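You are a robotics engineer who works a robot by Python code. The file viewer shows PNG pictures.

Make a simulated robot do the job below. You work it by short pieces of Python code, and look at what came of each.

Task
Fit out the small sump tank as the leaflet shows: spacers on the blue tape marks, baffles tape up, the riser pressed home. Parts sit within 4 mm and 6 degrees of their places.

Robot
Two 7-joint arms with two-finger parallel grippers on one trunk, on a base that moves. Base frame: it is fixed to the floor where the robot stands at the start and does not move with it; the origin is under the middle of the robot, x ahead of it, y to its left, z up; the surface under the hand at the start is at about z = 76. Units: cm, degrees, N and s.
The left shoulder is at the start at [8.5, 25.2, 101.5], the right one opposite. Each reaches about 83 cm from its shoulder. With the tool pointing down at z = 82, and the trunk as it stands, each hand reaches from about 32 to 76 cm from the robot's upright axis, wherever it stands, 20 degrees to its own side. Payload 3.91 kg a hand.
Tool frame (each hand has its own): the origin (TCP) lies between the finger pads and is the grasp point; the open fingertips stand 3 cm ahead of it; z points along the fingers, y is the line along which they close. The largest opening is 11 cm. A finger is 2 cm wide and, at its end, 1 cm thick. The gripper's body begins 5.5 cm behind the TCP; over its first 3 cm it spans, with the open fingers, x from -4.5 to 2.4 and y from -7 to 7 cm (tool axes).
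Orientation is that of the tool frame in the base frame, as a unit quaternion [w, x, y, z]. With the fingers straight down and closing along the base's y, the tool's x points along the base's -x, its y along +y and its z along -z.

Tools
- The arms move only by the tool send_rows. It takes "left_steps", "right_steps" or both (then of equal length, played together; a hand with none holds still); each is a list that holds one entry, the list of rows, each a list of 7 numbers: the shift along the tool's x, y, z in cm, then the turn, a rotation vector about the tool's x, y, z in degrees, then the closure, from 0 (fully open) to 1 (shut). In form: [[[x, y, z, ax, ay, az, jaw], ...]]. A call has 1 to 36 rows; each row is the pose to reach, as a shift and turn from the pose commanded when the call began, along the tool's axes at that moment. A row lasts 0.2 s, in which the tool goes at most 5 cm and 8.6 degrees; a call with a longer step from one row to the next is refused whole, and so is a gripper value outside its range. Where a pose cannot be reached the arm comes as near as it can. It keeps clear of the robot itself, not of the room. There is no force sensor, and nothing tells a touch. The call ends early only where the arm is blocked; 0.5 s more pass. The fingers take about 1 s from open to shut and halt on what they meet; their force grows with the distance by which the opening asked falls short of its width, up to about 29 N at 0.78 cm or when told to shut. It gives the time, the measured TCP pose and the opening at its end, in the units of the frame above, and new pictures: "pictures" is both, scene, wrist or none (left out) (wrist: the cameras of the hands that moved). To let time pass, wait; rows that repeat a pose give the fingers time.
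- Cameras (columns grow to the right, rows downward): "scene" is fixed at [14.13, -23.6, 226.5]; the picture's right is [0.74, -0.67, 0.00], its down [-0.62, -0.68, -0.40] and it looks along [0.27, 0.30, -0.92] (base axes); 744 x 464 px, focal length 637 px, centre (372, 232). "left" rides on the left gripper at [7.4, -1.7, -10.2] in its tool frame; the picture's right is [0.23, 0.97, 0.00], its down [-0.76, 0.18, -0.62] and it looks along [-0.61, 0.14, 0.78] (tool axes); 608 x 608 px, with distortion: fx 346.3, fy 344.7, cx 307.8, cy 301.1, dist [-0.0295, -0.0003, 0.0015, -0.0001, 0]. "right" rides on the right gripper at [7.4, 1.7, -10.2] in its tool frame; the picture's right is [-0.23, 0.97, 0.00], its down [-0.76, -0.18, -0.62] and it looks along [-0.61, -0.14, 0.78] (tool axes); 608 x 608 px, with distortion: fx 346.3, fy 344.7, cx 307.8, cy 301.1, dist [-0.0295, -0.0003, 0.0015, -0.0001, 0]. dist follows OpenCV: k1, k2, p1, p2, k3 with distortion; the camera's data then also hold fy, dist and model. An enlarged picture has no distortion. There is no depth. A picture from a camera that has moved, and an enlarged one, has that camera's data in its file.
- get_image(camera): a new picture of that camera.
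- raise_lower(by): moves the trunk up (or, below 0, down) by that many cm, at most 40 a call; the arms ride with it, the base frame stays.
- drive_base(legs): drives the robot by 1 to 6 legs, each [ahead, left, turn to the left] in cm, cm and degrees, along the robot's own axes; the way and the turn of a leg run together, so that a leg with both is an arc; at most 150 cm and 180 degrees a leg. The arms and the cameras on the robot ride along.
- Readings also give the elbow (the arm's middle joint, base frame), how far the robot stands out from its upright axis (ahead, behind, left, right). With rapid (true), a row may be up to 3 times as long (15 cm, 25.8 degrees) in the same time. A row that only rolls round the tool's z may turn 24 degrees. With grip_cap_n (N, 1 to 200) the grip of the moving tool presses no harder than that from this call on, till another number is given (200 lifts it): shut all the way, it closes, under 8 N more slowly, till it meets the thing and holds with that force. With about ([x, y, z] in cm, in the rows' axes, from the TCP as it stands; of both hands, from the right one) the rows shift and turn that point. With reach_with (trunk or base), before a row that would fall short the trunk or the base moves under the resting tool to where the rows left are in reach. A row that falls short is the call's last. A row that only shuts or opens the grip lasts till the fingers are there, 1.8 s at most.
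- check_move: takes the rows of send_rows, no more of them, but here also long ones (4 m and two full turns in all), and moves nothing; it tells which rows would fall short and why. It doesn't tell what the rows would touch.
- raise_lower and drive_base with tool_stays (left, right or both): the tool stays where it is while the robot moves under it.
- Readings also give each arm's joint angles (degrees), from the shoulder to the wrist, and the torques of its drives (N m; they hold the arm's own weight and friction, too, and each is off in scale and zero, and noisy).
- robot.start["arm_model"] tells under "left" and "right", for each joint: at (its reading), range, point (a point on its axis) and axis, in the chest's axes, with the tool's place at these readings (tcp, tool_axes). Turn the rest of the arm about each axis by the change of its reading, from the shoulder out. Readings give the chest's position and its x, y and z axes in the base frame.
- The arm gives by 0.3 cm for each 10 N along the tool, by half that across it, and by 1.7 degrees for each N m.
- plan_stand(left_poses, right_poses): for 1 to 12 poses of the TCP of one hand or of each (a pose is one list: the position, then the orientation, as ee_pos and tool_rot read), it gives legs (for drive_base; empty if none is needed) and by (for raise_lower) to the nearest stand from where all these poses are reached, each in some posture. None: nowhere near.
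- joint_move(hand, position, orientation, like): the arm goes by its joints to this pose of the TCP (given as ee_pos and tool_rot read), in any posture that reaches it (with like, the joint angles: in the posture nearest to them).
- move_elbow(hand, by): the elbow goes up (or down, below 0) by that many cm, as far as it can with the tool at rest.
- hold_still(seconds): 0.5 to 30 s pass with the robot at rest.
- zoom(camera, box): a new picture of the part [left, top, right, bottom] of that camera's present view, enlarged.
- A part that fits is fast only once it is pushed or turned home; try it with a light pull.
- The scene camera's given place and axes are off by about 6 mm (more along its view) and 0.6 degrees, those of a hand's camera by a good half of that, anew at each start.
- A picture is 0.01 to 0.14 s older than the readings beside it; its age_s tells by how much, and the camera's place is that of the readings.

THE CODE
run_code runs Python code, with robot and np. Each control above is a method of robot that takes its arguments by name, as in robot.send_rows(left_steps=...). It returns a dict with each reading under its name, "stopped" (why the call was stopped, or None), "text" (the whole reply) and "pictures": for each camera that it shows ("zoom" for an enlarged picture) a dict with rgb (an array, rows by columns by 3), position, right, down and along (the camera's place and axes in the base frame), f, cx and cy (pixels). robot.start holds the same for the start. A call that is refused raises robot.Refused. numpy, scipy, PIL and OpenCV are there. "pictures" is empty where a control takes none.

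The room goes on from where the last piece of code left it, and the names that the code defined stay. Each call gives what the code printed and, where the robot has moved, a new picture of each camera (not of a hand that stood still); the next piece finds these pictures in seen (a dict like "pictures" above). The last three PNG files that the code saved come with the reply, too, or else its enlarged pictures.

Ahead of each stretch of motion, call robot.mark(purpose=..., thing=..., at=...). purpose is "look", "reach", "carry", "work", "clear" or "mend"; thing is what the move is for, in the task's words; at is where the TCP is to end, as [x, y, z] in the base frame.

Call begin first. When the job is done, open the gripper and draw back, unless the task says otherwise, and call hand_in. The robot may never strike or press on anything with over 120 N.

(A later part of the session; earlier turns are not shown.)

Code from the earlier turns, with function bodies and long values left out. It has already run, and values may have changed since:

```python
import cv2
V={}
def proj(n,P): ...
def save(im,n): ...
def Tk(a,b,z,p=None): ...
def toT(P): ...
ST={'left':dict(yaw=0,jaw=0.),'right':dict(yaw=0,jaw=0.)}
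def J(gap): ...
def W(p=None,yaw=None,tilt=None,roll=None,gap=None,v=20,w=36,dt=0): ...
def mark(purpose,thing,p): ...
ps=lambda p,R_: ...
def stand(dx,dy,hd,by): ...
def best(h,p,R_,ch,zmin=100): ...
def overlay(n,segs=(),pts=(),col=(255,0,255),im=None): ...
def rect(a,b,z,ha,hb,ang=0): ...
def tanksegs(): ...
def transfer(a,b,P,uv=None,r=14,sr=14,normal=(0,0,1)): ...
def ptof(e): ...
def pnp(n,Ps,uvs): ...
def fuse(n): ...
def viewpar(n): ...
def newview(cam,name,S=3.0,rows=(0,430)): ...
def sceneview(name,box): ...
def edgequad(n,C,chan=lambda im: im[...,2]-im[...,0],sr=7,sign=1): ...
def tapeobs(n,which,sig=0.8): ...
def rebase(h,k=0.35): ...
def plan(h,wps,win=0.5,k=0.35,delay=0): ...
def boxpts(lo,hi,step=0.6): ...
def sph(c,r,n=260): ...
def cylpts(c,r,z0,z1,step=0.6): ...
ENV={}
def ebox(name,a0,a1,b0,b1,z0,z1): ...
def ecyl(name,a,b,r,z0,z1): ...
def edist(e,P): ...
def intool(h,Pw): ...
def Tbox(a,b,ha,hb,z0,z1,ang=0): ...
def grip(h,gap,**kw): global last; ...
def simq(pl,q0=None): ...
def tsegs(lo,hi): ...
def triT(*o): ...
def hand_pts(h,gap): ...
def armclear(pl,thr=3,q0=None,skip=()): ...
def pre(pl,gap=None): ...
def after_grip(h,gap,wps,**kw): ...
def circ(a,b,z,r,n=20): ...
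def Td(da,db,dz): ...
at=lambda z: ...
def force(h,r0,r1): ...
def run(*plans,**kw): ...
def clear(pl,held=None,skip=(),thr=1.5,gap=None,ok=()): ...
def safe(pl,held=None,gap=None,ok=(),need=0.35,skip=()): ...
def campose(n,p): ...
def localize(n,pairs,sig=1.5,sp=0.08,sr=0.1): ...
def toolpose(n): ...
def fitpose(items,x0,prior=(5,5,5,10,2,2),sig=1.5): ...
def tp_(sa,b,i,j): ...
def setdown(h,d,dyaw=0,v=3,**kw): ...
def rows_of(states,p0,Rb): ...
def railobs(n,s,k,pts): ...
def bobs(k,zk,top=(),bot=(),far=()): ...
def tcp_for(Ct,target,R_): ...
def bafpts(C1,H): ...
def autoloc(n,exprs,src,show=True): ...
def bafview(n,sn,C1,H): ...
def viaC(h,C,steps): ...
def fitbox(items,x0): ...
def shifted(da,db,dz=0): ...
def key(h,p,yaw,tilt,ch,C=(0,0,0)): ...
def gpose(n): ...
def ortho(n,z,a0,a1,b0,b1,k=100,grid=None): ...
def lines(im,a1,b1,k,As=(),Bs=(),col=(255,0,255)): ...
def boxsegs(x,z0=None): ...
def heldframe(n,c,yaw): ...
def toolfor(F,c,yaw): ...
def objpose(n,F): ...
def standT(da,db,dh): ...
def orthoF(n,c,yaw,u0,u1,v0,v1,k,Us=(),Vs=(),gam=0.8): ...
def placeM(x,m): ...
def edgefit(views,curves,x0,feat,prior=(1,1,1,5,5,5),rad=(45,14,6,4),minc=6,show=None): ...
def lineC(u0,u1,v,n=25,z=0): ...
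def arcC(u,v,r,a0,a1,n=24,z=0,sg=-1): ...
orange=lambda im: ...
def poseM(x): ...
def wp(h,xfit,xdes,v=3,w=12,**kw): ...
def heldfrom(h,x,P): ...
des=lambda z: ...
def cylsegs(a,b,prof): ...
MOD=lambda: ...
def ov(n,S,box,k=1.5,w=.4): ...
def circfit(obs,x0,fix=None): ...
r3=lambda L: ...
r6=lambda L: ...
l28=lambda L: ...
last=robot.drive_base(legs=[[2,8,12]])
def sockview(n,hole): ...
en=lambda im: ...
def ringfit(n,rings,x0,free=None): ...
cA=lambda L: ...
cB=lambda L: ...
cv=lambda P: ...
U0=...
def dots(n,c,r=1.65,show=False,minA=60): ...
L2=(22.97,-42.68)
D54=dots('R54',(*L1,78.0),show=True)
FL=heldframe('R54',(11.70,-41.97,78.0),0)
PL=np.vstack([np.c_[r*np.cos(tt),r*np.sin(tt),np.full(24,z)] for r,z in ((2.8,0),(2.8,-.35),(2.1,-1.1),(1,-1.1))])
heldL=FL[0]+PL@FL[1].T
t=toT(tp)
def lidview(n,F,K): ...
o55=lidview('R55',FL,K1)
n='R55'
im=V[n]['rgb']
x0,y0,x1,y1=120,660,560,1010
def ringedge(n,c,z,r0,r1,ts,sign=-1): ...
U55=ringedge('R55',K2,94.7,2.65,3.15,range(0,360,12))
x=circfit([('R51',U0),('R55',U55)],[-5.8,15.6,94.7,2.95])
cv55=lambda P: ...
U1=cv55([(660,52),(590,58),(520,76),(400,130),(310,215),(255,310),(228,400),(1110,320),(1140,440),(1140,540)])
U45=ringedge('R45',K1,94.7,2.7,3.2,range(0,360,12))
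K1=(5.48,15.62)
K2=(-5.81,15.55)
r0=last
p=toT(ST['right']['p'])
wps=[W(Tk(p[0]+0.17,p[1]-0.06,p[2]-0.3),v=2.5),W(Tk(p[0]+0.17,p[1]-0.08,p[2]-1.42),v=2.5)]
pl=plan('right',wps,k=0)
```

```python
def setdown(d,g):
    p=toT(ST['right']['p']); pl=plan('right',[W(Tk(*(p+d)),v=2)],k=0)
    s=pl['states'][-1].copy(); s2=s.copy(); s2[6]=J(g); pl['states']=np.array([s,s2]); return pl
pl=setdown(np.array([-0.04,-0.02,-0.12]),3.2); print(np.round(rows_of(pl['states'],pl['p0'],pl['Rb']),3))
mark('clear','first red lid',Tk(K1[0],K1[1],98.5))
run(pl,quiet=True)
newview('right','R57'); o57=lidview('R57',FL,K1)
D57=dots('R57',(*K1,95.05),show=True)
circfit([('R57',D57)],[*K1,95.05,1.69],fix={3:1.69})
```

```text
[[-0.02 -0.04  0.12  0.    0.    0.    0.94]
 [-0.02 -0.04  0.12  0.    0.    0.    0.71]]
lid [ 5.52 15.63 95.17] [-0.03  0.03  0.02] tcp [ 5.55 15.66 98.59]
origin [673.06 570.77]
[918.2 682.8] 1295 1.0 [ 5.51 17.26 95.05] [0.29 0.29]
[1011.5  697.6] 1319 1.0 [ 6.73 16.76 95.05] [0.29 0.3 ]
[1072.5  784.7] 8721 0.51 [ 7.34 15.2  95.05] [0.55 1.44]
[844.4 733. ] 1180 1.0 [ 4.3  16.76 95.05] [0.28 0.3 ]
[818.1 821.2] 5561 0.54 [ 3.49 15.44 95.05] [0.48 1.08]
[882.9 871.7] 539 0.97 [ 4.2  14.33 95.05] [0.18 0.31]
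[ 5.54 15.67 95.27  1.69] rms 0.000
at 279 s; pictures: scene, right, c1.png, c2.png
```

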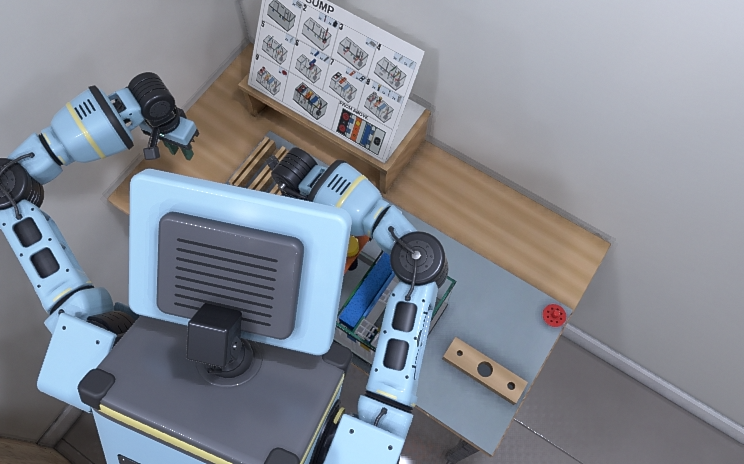

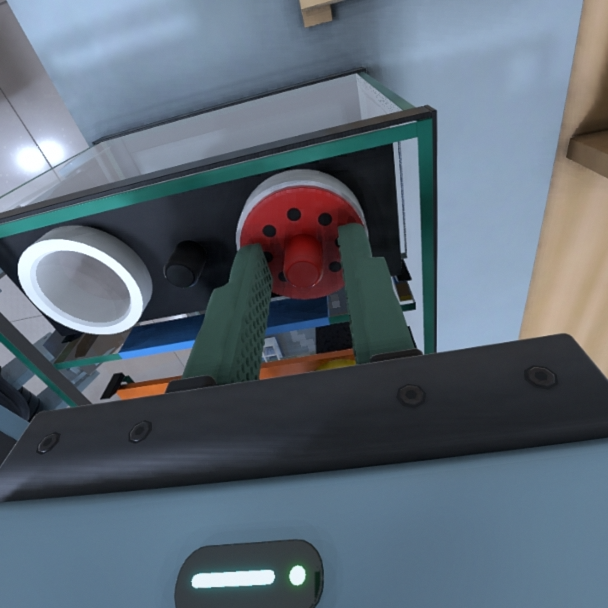

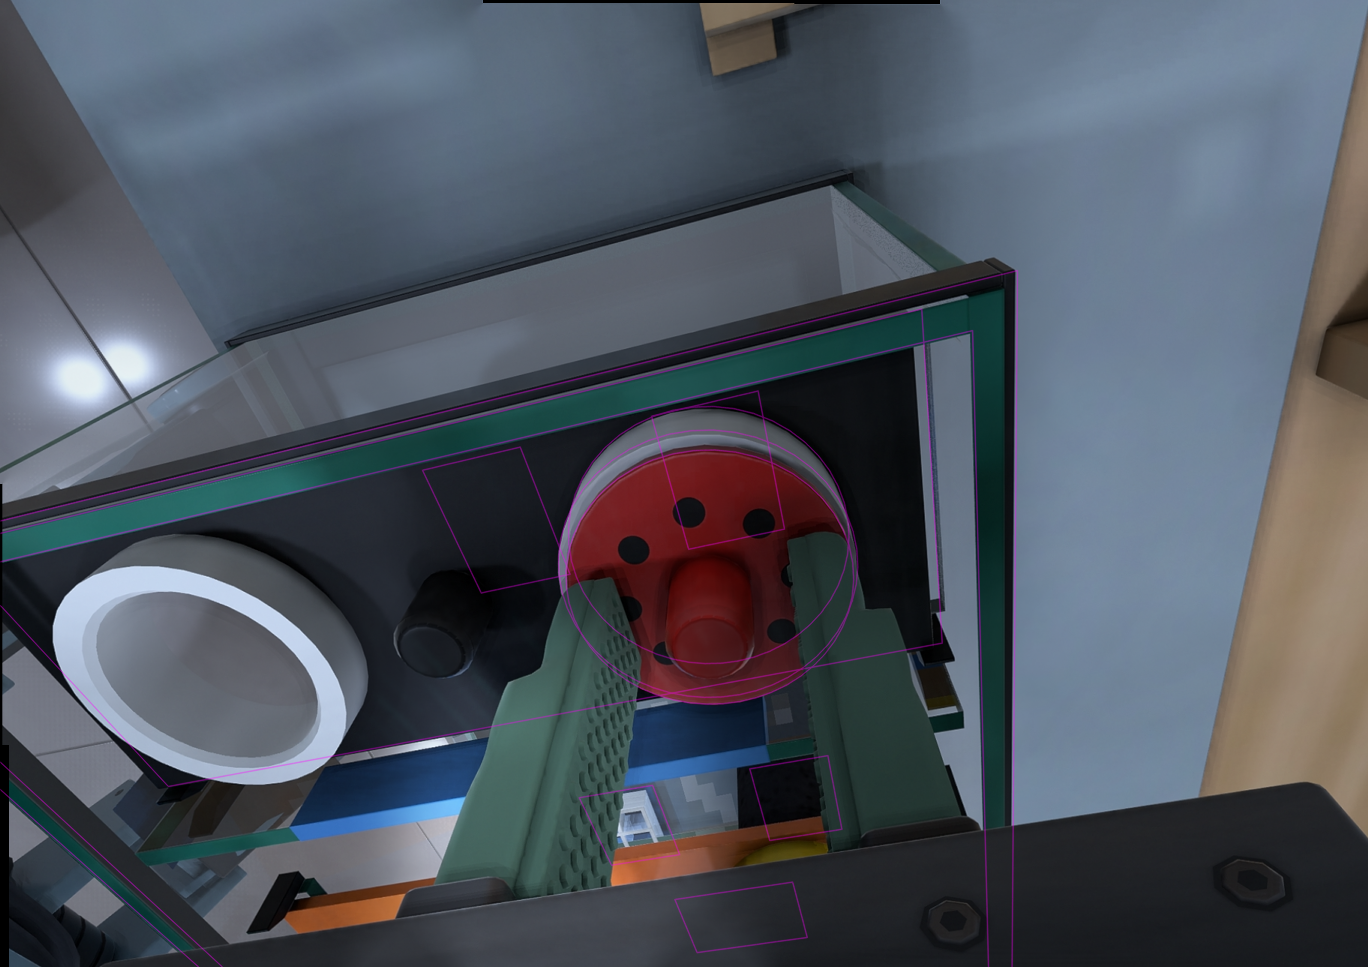

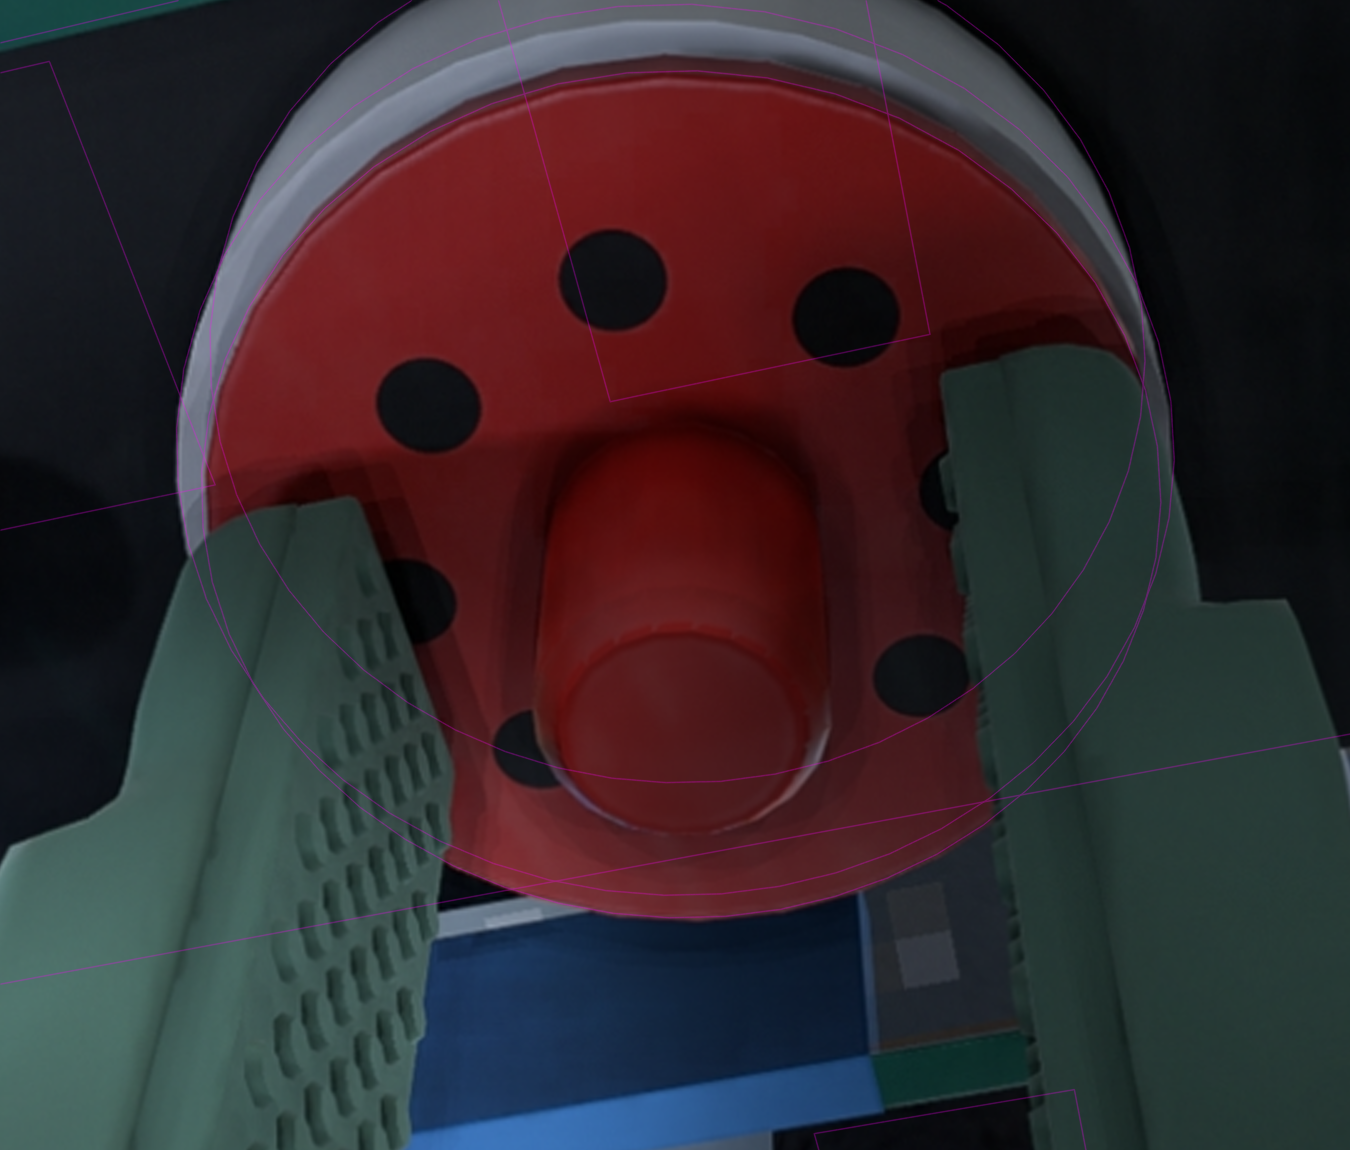

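```python
ecyl('tL1',5.5,15.62,2.8,94.6,95.15); ecyl('tLK1',5.5,15.62,0.8,95,97.1)
p=toT(ST['right']['p']); print(p)
tg=(L2[0]-0.06,L2[1]-0.14)
wps=[W(Tk(p[0],p[1],102.3),v=12),W(Tk(12,-8,102.8),gap=3.6,v=23),W(Tk(18,-27,101.5),v=23),W(Tk(tg[0],-41,92),v=23),W(Tk(*tg,86),v=20),W(Tk(*tg,81.55),v=9)]
pl=plan('right',wps,k=0)
ok=safe(pl,None,ok=('fing-lid2','fing-tL1')); print(ok)
if ok:
    mark('reach','second red lid',Tk(*L2,81.35)); run(pl,quiet=True)
    newview('right','R58'); print(toT(toolpose('R58')[0]))
    D58=dots('R58',(*L2,78.0),show=True)
    circfit([('R58',D58)],[*L2,78,1.69],fix={2:78.0,3:1.69})
    n='R58'; u=proj(n,Tk(*L2,78.6)); save(ov(n,cylsegs(*L2,[(78.0,2.8),(79.95,0.78)]),(u[0]-300,u[1]-260,u[0]+300,u[1]+260),2,w=.3),'c2.png')
```

```text
[ 5.63 15.5  98.54]
right 22 rows; clearance: fing-tL1 0.38@0.0, fing-lid2 0.44@22.0, fing-tLK1 0.65@1.5, fing-tK1 0.93@0.0, fing-lk2 0.95@22.0
  arm: clear | margin [42. 22. 42. 43. 78. 25. 98.] elbow z min 112 end [ 106.   59. -105.   64.  -84.   68.  -74.   -5.  -48.  112.]
True
[ 22.9  -42.73  81.36]
[925.2 680.4] 1311 1.0 [ 22.98 -41.04  78.  ] [0.29 0.29]
[1018.6  692.5] 1309 1.0 [ 24.19 -41.5   78.  ] [0.29 0.29]
[1089.4  772.9] 6797 0.51 [ 24.95 -42.95  78.  ] [0.45 1.21]
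[853.1 732.6] 1182 1.0 [ 21.81 -41.57  78.  ] [0.29 0.29]
[1011.5  774.4] 347 0.56 [ 23.85 -42.72  78.  ] [0.06 0.53]
[809.1 820. ] 2538 0.44 [ 20.76 -42.8   78.  ] [0.22 0.99]
[846.5 811.1] 1060 1.0 [ 21.35 -42.78  78.  ] [0.29 0.3 ]
[1053.1  835.1] 1038 0.99 [ 24.26 -43.88  78.  ] [0.3 0.3]
[894.4 870.3] 507 1.0 [ 21.76 -43.97  78.  ] [0.16 0.31]
[ 23.03 -42.73  78.     1.69] rms 0.002
at 284 s; pictures: scene, right, c2.png
```

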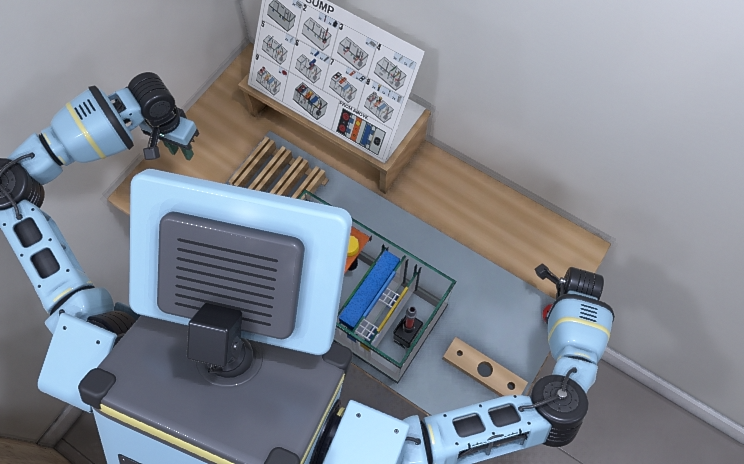

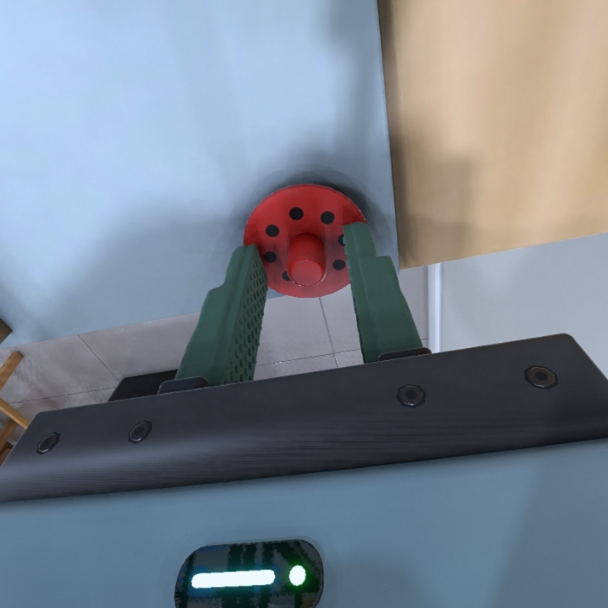

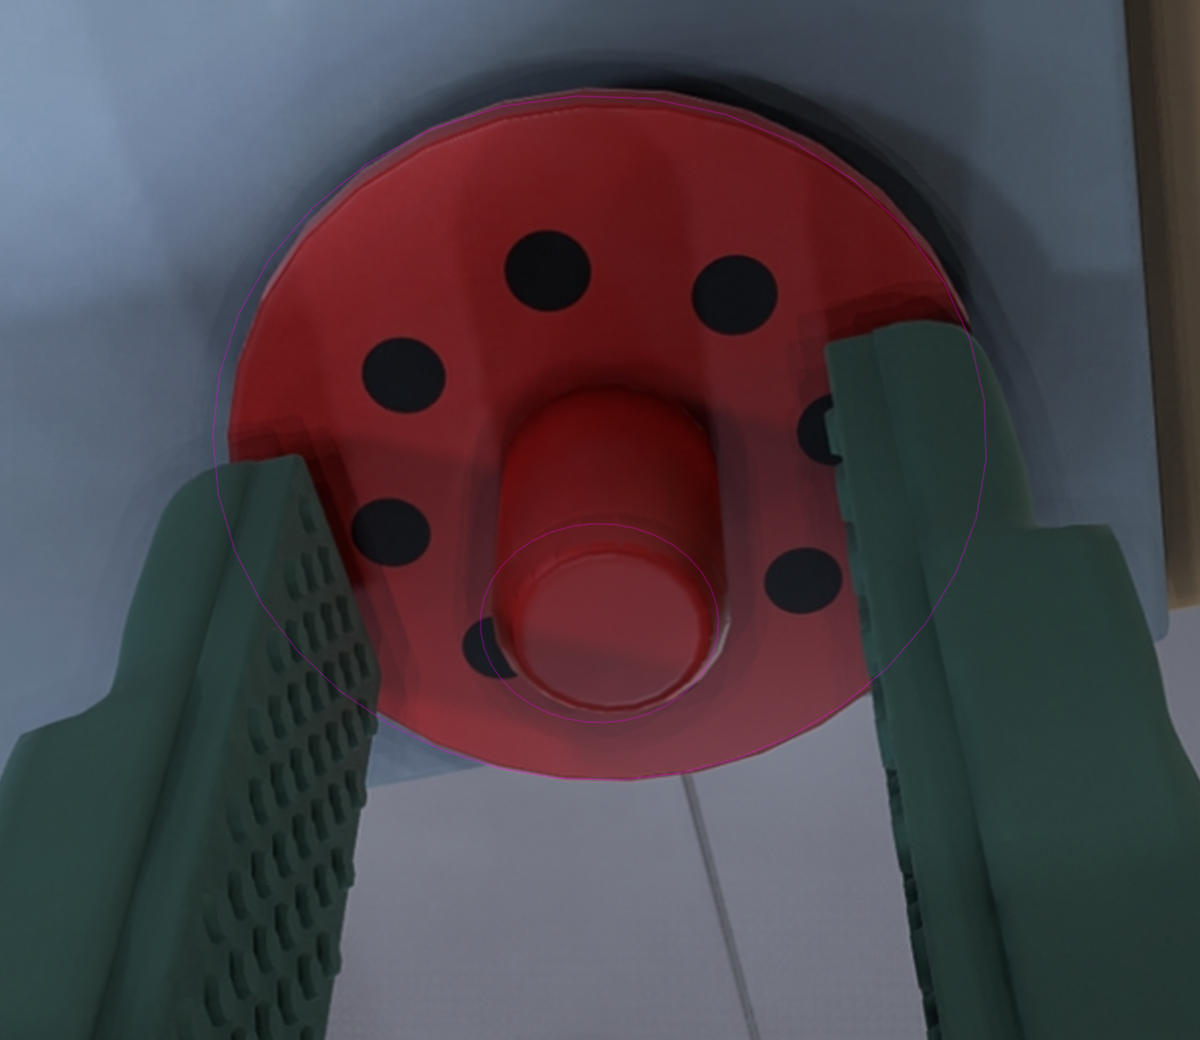

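```python
grip('right',0.6)
newview('right','R59'); print(toT(toolpose('R59')[0]))
D59=dots('R59',(*L2,78.0),show=True)
x=circfit([('R59',D59)],[*L2,78,1.69],fix={2:78.0,3:1.69})
FL2=heldframe('R59',(x[0],x[1],78.0),0); print(FL2[0].round(2))
heldL=FL2[0]+PL@FL2[1].T
ENV.pop('lid2'); ENV.pop('lk2')
tp,R_=toolfor(FL2,(*K2,96.7),0); t=toT(tp); p=toT(ST['right']['p']); print(t,p)
wps=[W(Tk(p[0],p[1],85),v=12),W(Tk(20.5,-39,95),v=23),W(Tk(15.5,-28,102.8),v=23),W(Tk(-2.5,7.5,103.2),v=23),W(Tk(t[0]+0.15,t[1]-0.08,102.6),v=18),W(Tk(t[0]+0.15,t[1]-0.08,t[2]),v=8)]
pl=plan('right',wps,k=0)
ok=safe(pl,heldL,ok=('held-table',)); print(ok)
n='R59'; u=proj(n,Tk(*L2,78.6)); save(ov(n,cylsegs(x[0],x[1],[(78.0,2.8),(79.95,0.78)]),(u[0]-300,u[1]-260,u[0]+300,u[1]+260),1.6,w=.3),'c2.png')
```

```text
right gap 1.46 stopped None
[ 22.94 -42.65  81.42]
[914.2 680. ] 1291 1.0 [ 22.88 -40.95  78.  ] [0.28 0.29]
[1007.3  691.9] 1279 1.0 [ 24.09 -41.41  78.  ] [0.28 0.29]
[842.9 732.4] 1186 1.0 [ 21.71 -41.49  78.  ] [0.28 0.29]
[1031.   813.2] 17270 0.59 [ 24.06 -43.39  78.  ] [0.88 1.68]
[852.4 831. ] 11380 0.56 [ 21.37 -43.09  78.  ] [0.74 1.43]
[ 22.94 -42.64  78.     1.69] rms 0.001
[ 0.02 -0.03  3.42]
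[ -5.8   15.54 100.12] [ 22.91 -42.82  81.55]
right 22 rows; clearance: held-table 0.22@0.0, held-tK2 0.99@22.0, held-wallL 1.31@22.0
  arm: clear | margin [40. 21. 42. 29. 77. 22. 98.] elbow z min 112 end [127.  -2. -96.  96. -78.  83.  19.   1. -14. 122.]
True
at 284 s; pictures: scene, right, c2.png
```

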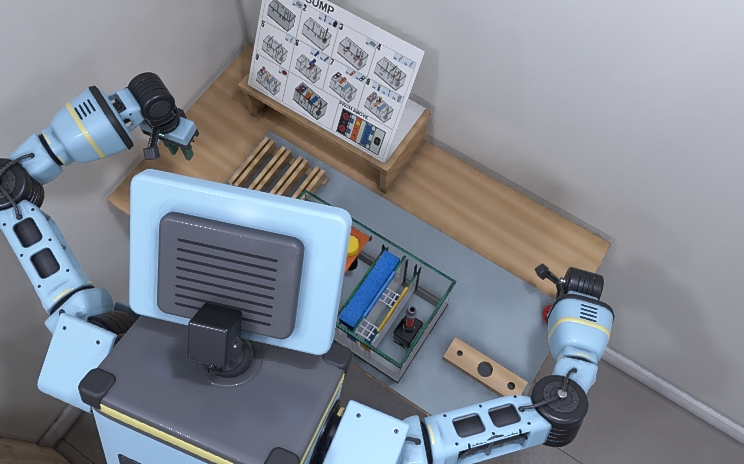

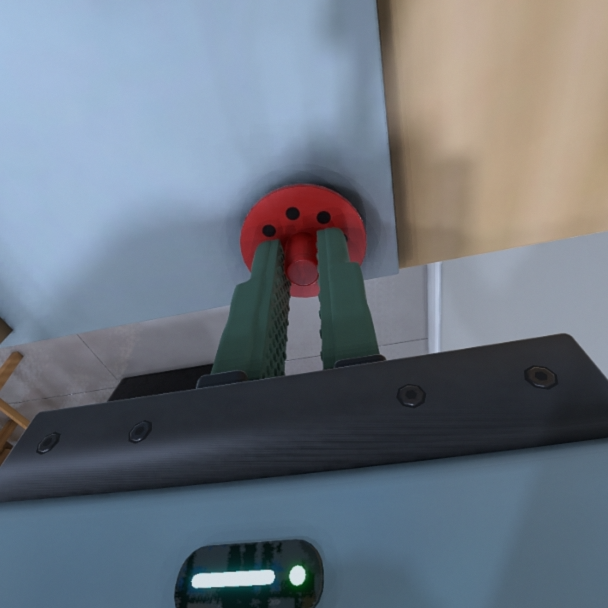

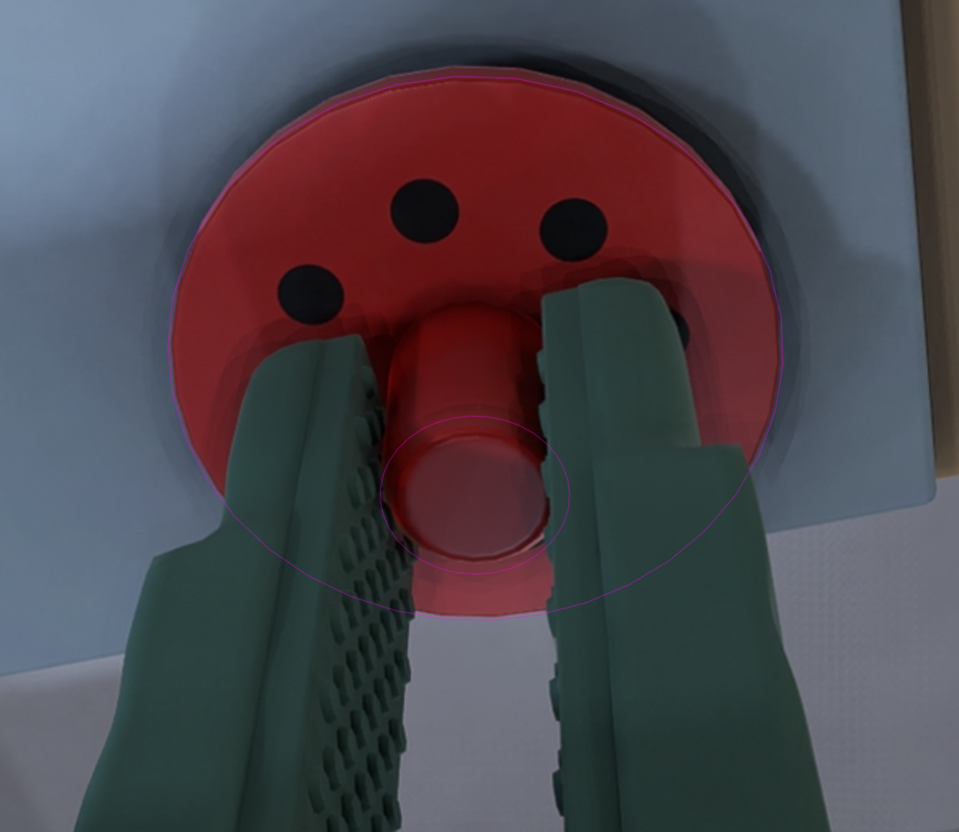

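```python
mark('carry','second red lid',Tk(t[0],t[1],98.55))
run(pl,quiet=True)
newview('right','R60'); o60=lidview('R60',FL2,K2)
D60=dots('R60',objpose('R60',FL2)[0],show=True); print(D59.round(1))
U60=ringedge('R60',K2,94.68,2.75,3.15,list(range(5,35,6))+list(range(150,178,6)))
circfit([('R60',U60)],[*K2,94.68,2.97],fix={2:94.68,3:2.97})
```

```text
lid [-5.77 15.44 96.58] [ 0.03 -0.11 -0.03] tcp [ -5.75  15.43 100.  ]
origin [672.62 514.57]
[914.  679.6] 1287 1.0 [-5.82 17.14 96.58] [0.28 0.29]
[1007.1  691.6] 1277 1.0 [-4.62 16.68 96.58] [0.29 0.29]
[854.9 819.6] 13957 0.65 [-7.24 15.18 96.58] [0.78 1.67]
[1001.2  733.1] 197 0.5 [-4.82 16.09 96.58] [0.14 0.61]
[1074.4  752.4] 151 0.52 [-3.86 15.55 96.58] [0.06 0.24]
[986.9 826.3] 682 0.28 [-5.33 14.62 96.58] [0.08 1.13]
[[ 914.2  680. ]
 [1007.3  691.9]
 [ 842.9  732.4]]
[-5.81 15.56 94.68  2.97] rms 0.036
at 289 s; pictures: scene, right, c1.png, c2.png
```

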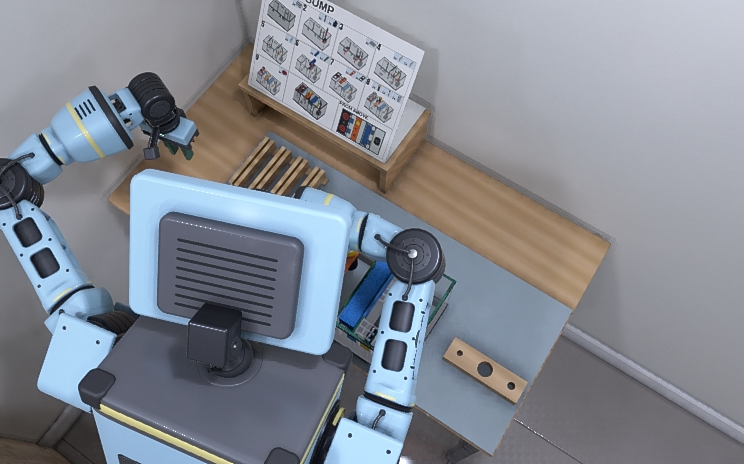

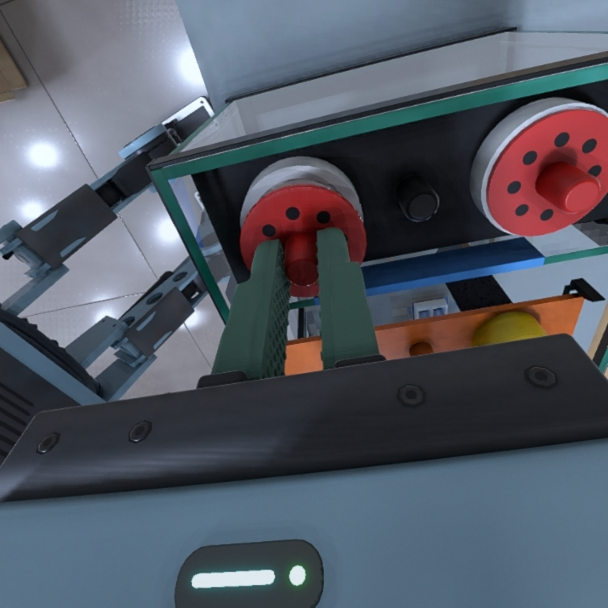

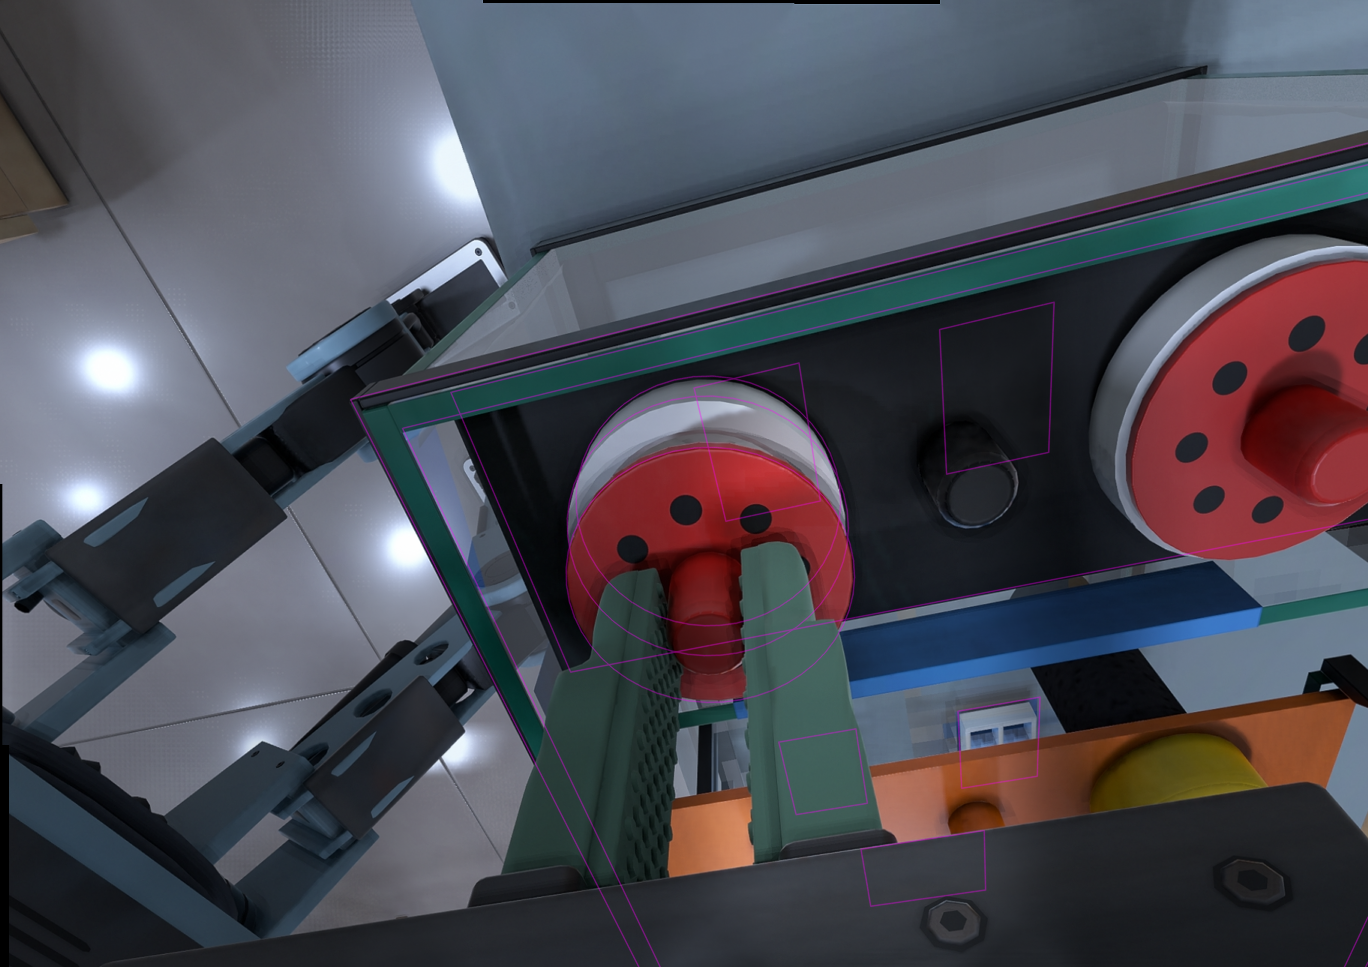

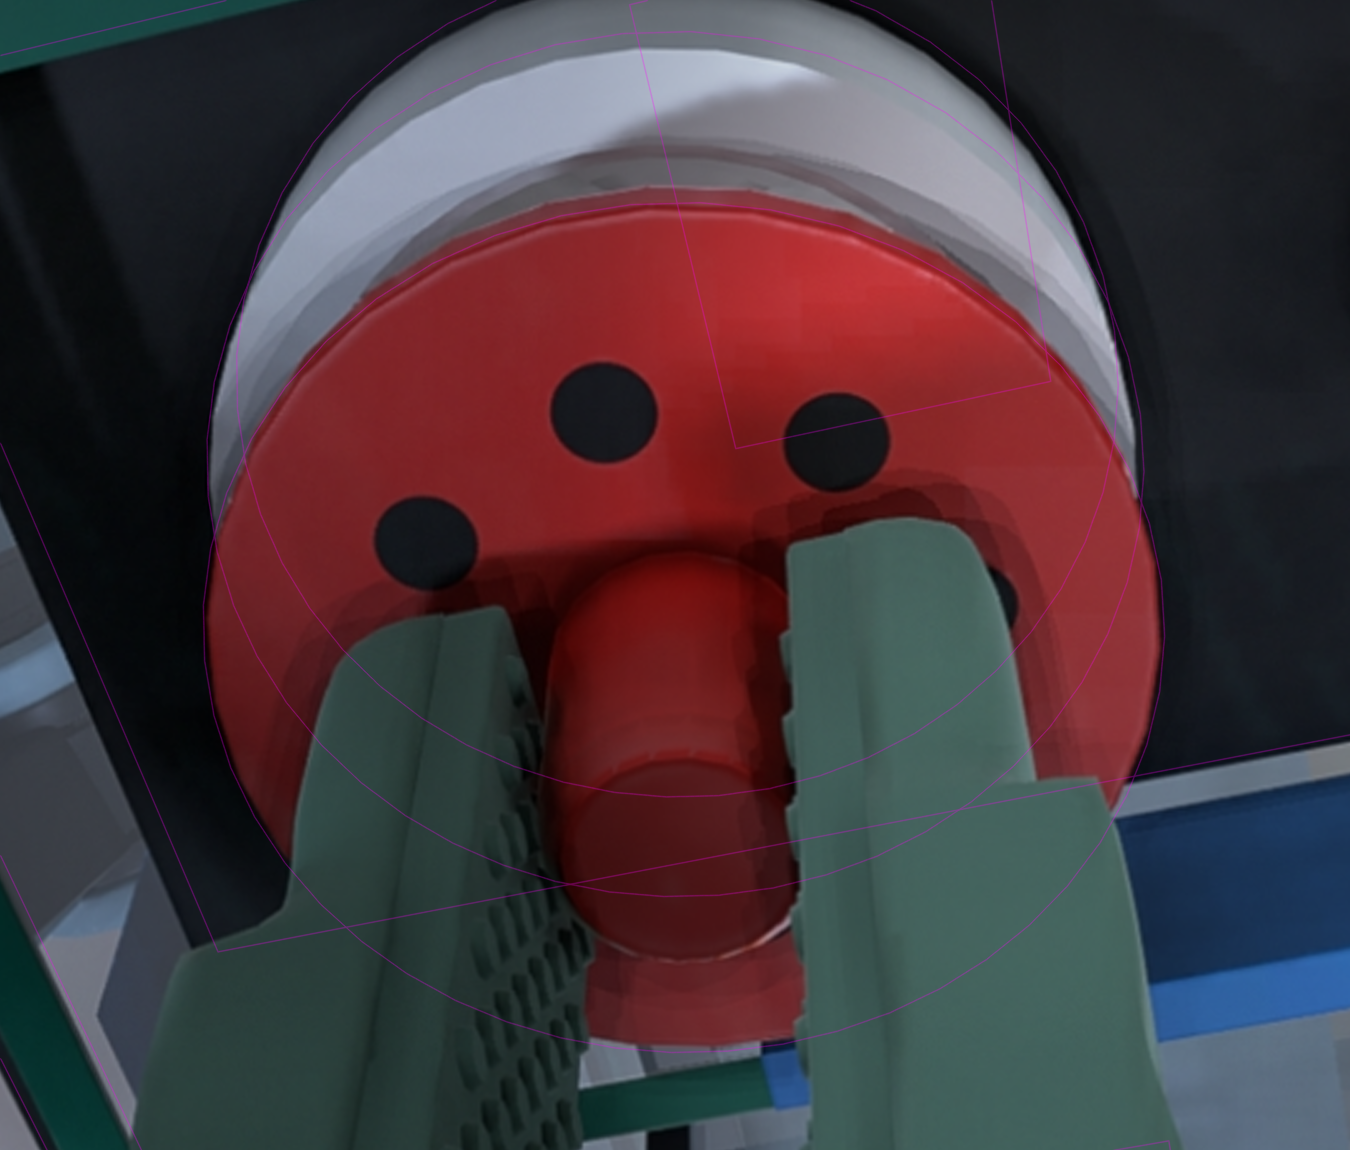

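```python
r0=last; p=toT(ST['right']['p']); print(p)
wps=[W(Tk(p[0]-0.06,p[1]+0.0,p[2]-0.3),v=2.5),W(Tk(p[0]-0.06,p[1]-0.01,p[2]-1.52),v=2.5)]
pl=plan('right',wps,k=0)
if safe(pl,heldL,ok=('held-tK2',)):
    mark('carry','second red lid',Tk(K2[0],K2[1],98.55)); run(pl,quiet=True)
    print(force('right',r0,last))
    newview('right','R61'); o61=lidview('R61',FL2,K2)
    D61=dots('R61',objpose('R61',FL2)[0],show=True)
```

```text
[ -5.65  15.46 100.12]
right 6 rows; clearance: held-tK2 -0.53@6.0, held-tBP 0.74@6.0, fing-tK2 1.0@6.0, held-wallL 1.17@2.5, held-tB0 1.23@4.0
  arm: clear | margin [ 43.  21.  50.  47.  84.  32. 153.] elbow z min 122 end [126.  -2. -97.  97. -80.  81.  19.   1. -14. 122.]
[-0.18 -0.88 -1.48]
lid [-5.84 15.47 95.2 ] [ 0.05 -0.1  -0.07] tcp [-5.83 15.46 98.62]
origin [677.1  560.59]
[914.1 679.6] 1287 1.0 [-5.89 17.17 95.2 ] [0.28 0.29]
[1007.2  691.6] 1277 1.0 [-4.69 16.71 95.2 ] [0.29 0.29]
[853.1 818.8] 14342 0.62 [-7.34 15.22 95.2 ] [0.81 1.66]
[991.4 788.5] 932 0.4 [-5.21 15.27 95.2 ] [0.35 1.57]
[1074.3  752.7] 158 0.51 [-3.93 15.58 95.2 ] [0.06 0.25]
[990.5 889.1] 71 0.44 [-5.59 13.5  95.2 ] [0.06 0.17]
at 291 s; pictures: scene, right, c1.png, c2.png
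```

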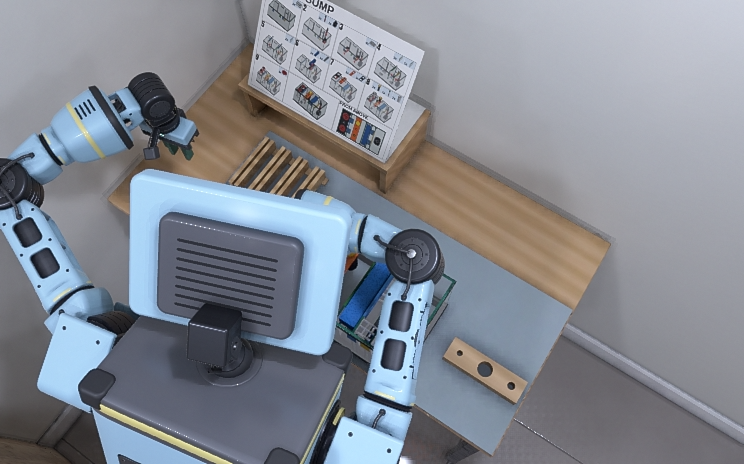

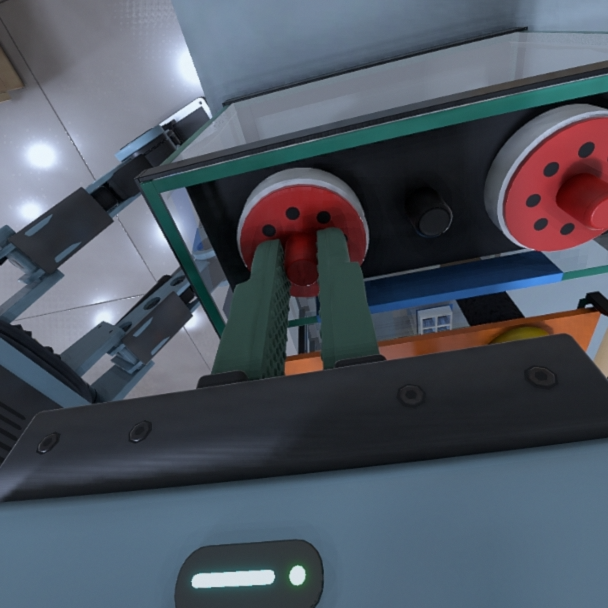

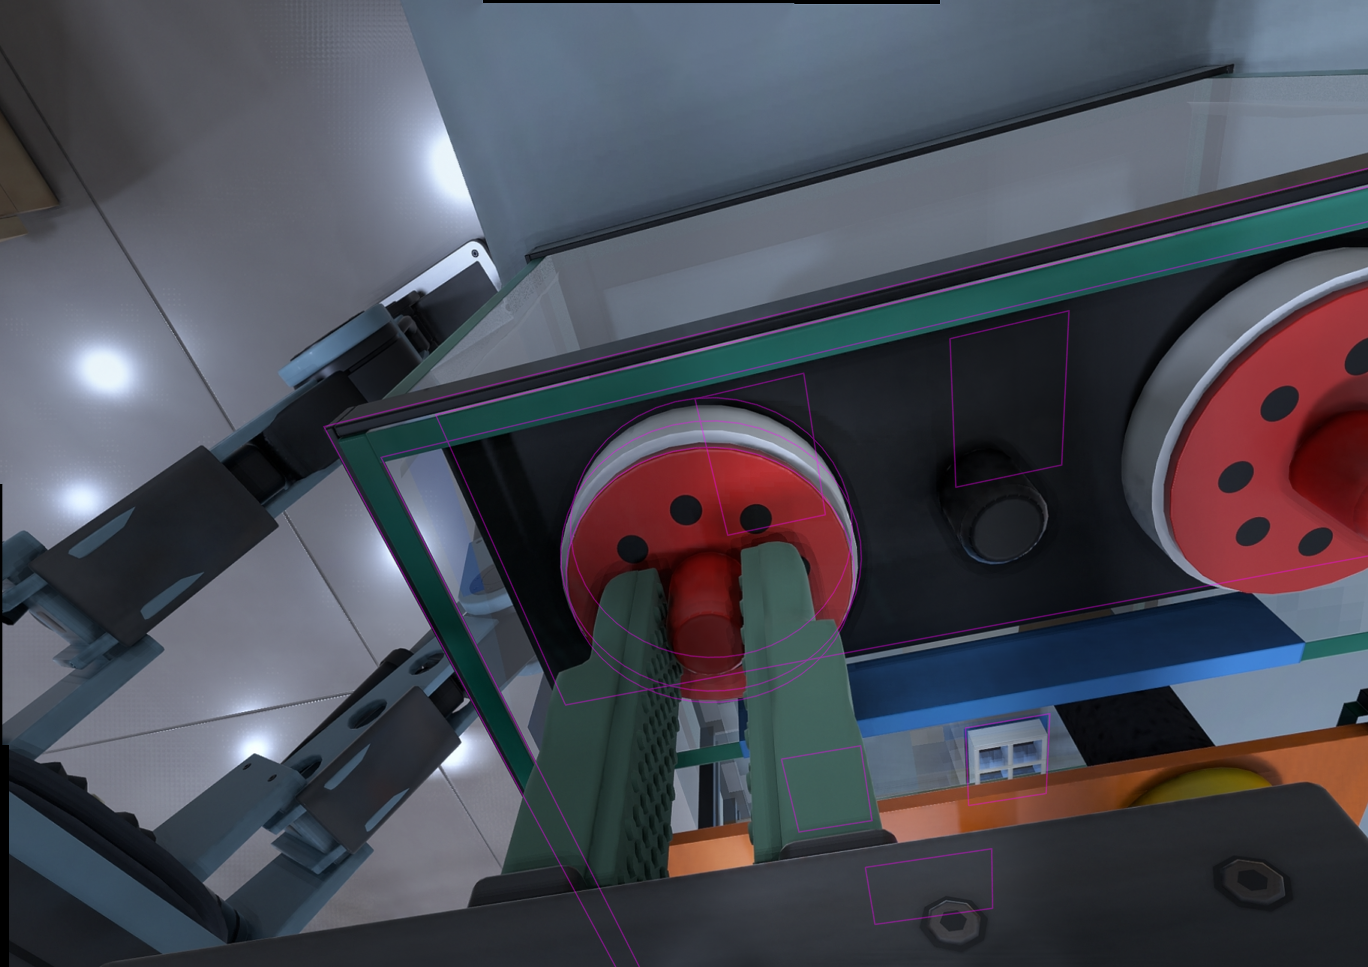

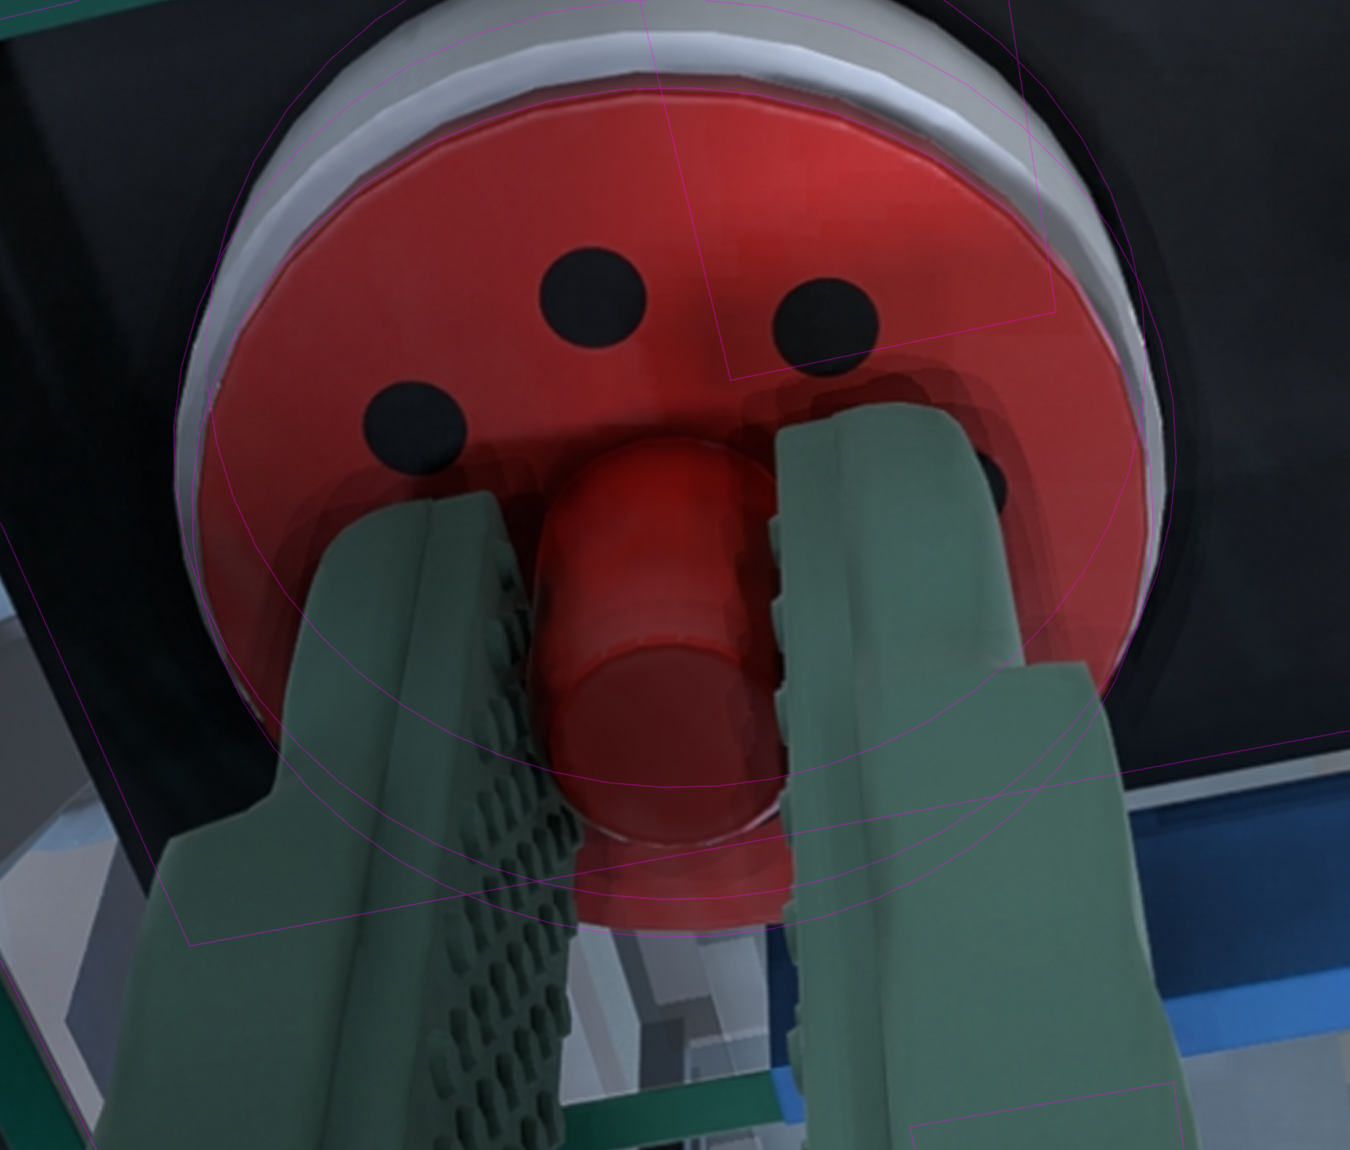

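```python
mark('clear','second red lid',Tk(K2[0],K2[1],98.6))
grip('right',3.2)
newview('right','R62'); o62=lidview('R62',FL2,K2)
D62=dots('R62',(*K2,95.15),show=True); print(D59.round(1))
ecyl('tL2',-5.82,15.5,2.8,94.6,95.15); ecyl('tLK2',-5.82,15.5,0.8,95,97.1)
p=toT(ST['right']['p'])
plR=plan('right',[W(Tk(p[0],p[1],102.3),v=12),W(Tk(-2,14.5,109),gap=11,v=18),W(Tk(0,14,114),v=16)],k=0)
okR=safe(plR,None,ok=('fing-tL2',)); print(okR)
```

```text
right gap 3.17 stopped None
lid [-5.79 15.56 95.08] [ 0.09 -0.06 -0.09] tcp [-5.78 15.55 98.51]
origin [675.19 570.76]
[914.5 683.1] 1296 1.0 [-5.84 17.24 95.15] [0.28 0.29]
[1008.3  695.1] 1285 1.0 [-4.63 16.78 95.15] [0.29 0.29]
[1060.5  747. ] 1148 0.44 [-4.06 15.84 95.15] [0.28 0.89]
[842.9 735.7] 1218 1.0 [-7.02 16.7  95.15] [0.29 0.29]
[1085.   771.9] 110 0.0 [-3.78 15.36 95.15] [0.03 0.3 ]
[820.  823.7] 6655 0.37 [-7.78 15.38 95.15] [0.49 1.18]
[1044.6  837.7] 1033 0.71 [-4.54 14.39 95.15] [0.29 0.32]
[886. 873.] 589 0.97 [-7.05 14.3  95.15] [0.18 0.32]
[[ 914.2  680. ]
 [1007.3  691.9]
 [ 842.9  732.4]]
right 9 rows; clearance: fing-tL2 0.45@0.0, fing-tLK2 0.69@0.0, fing-tK2 1.0@0.0
  arm: clear | margin [ 33.  21.  50.  47.  85.  19. 153.] elbow z min 122 end [137.   1. -87.  83. -68.  96.   5.  -0. -17. 128.]
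True
at 291 s; pictures: scene, right, c1.png, c2.png
```

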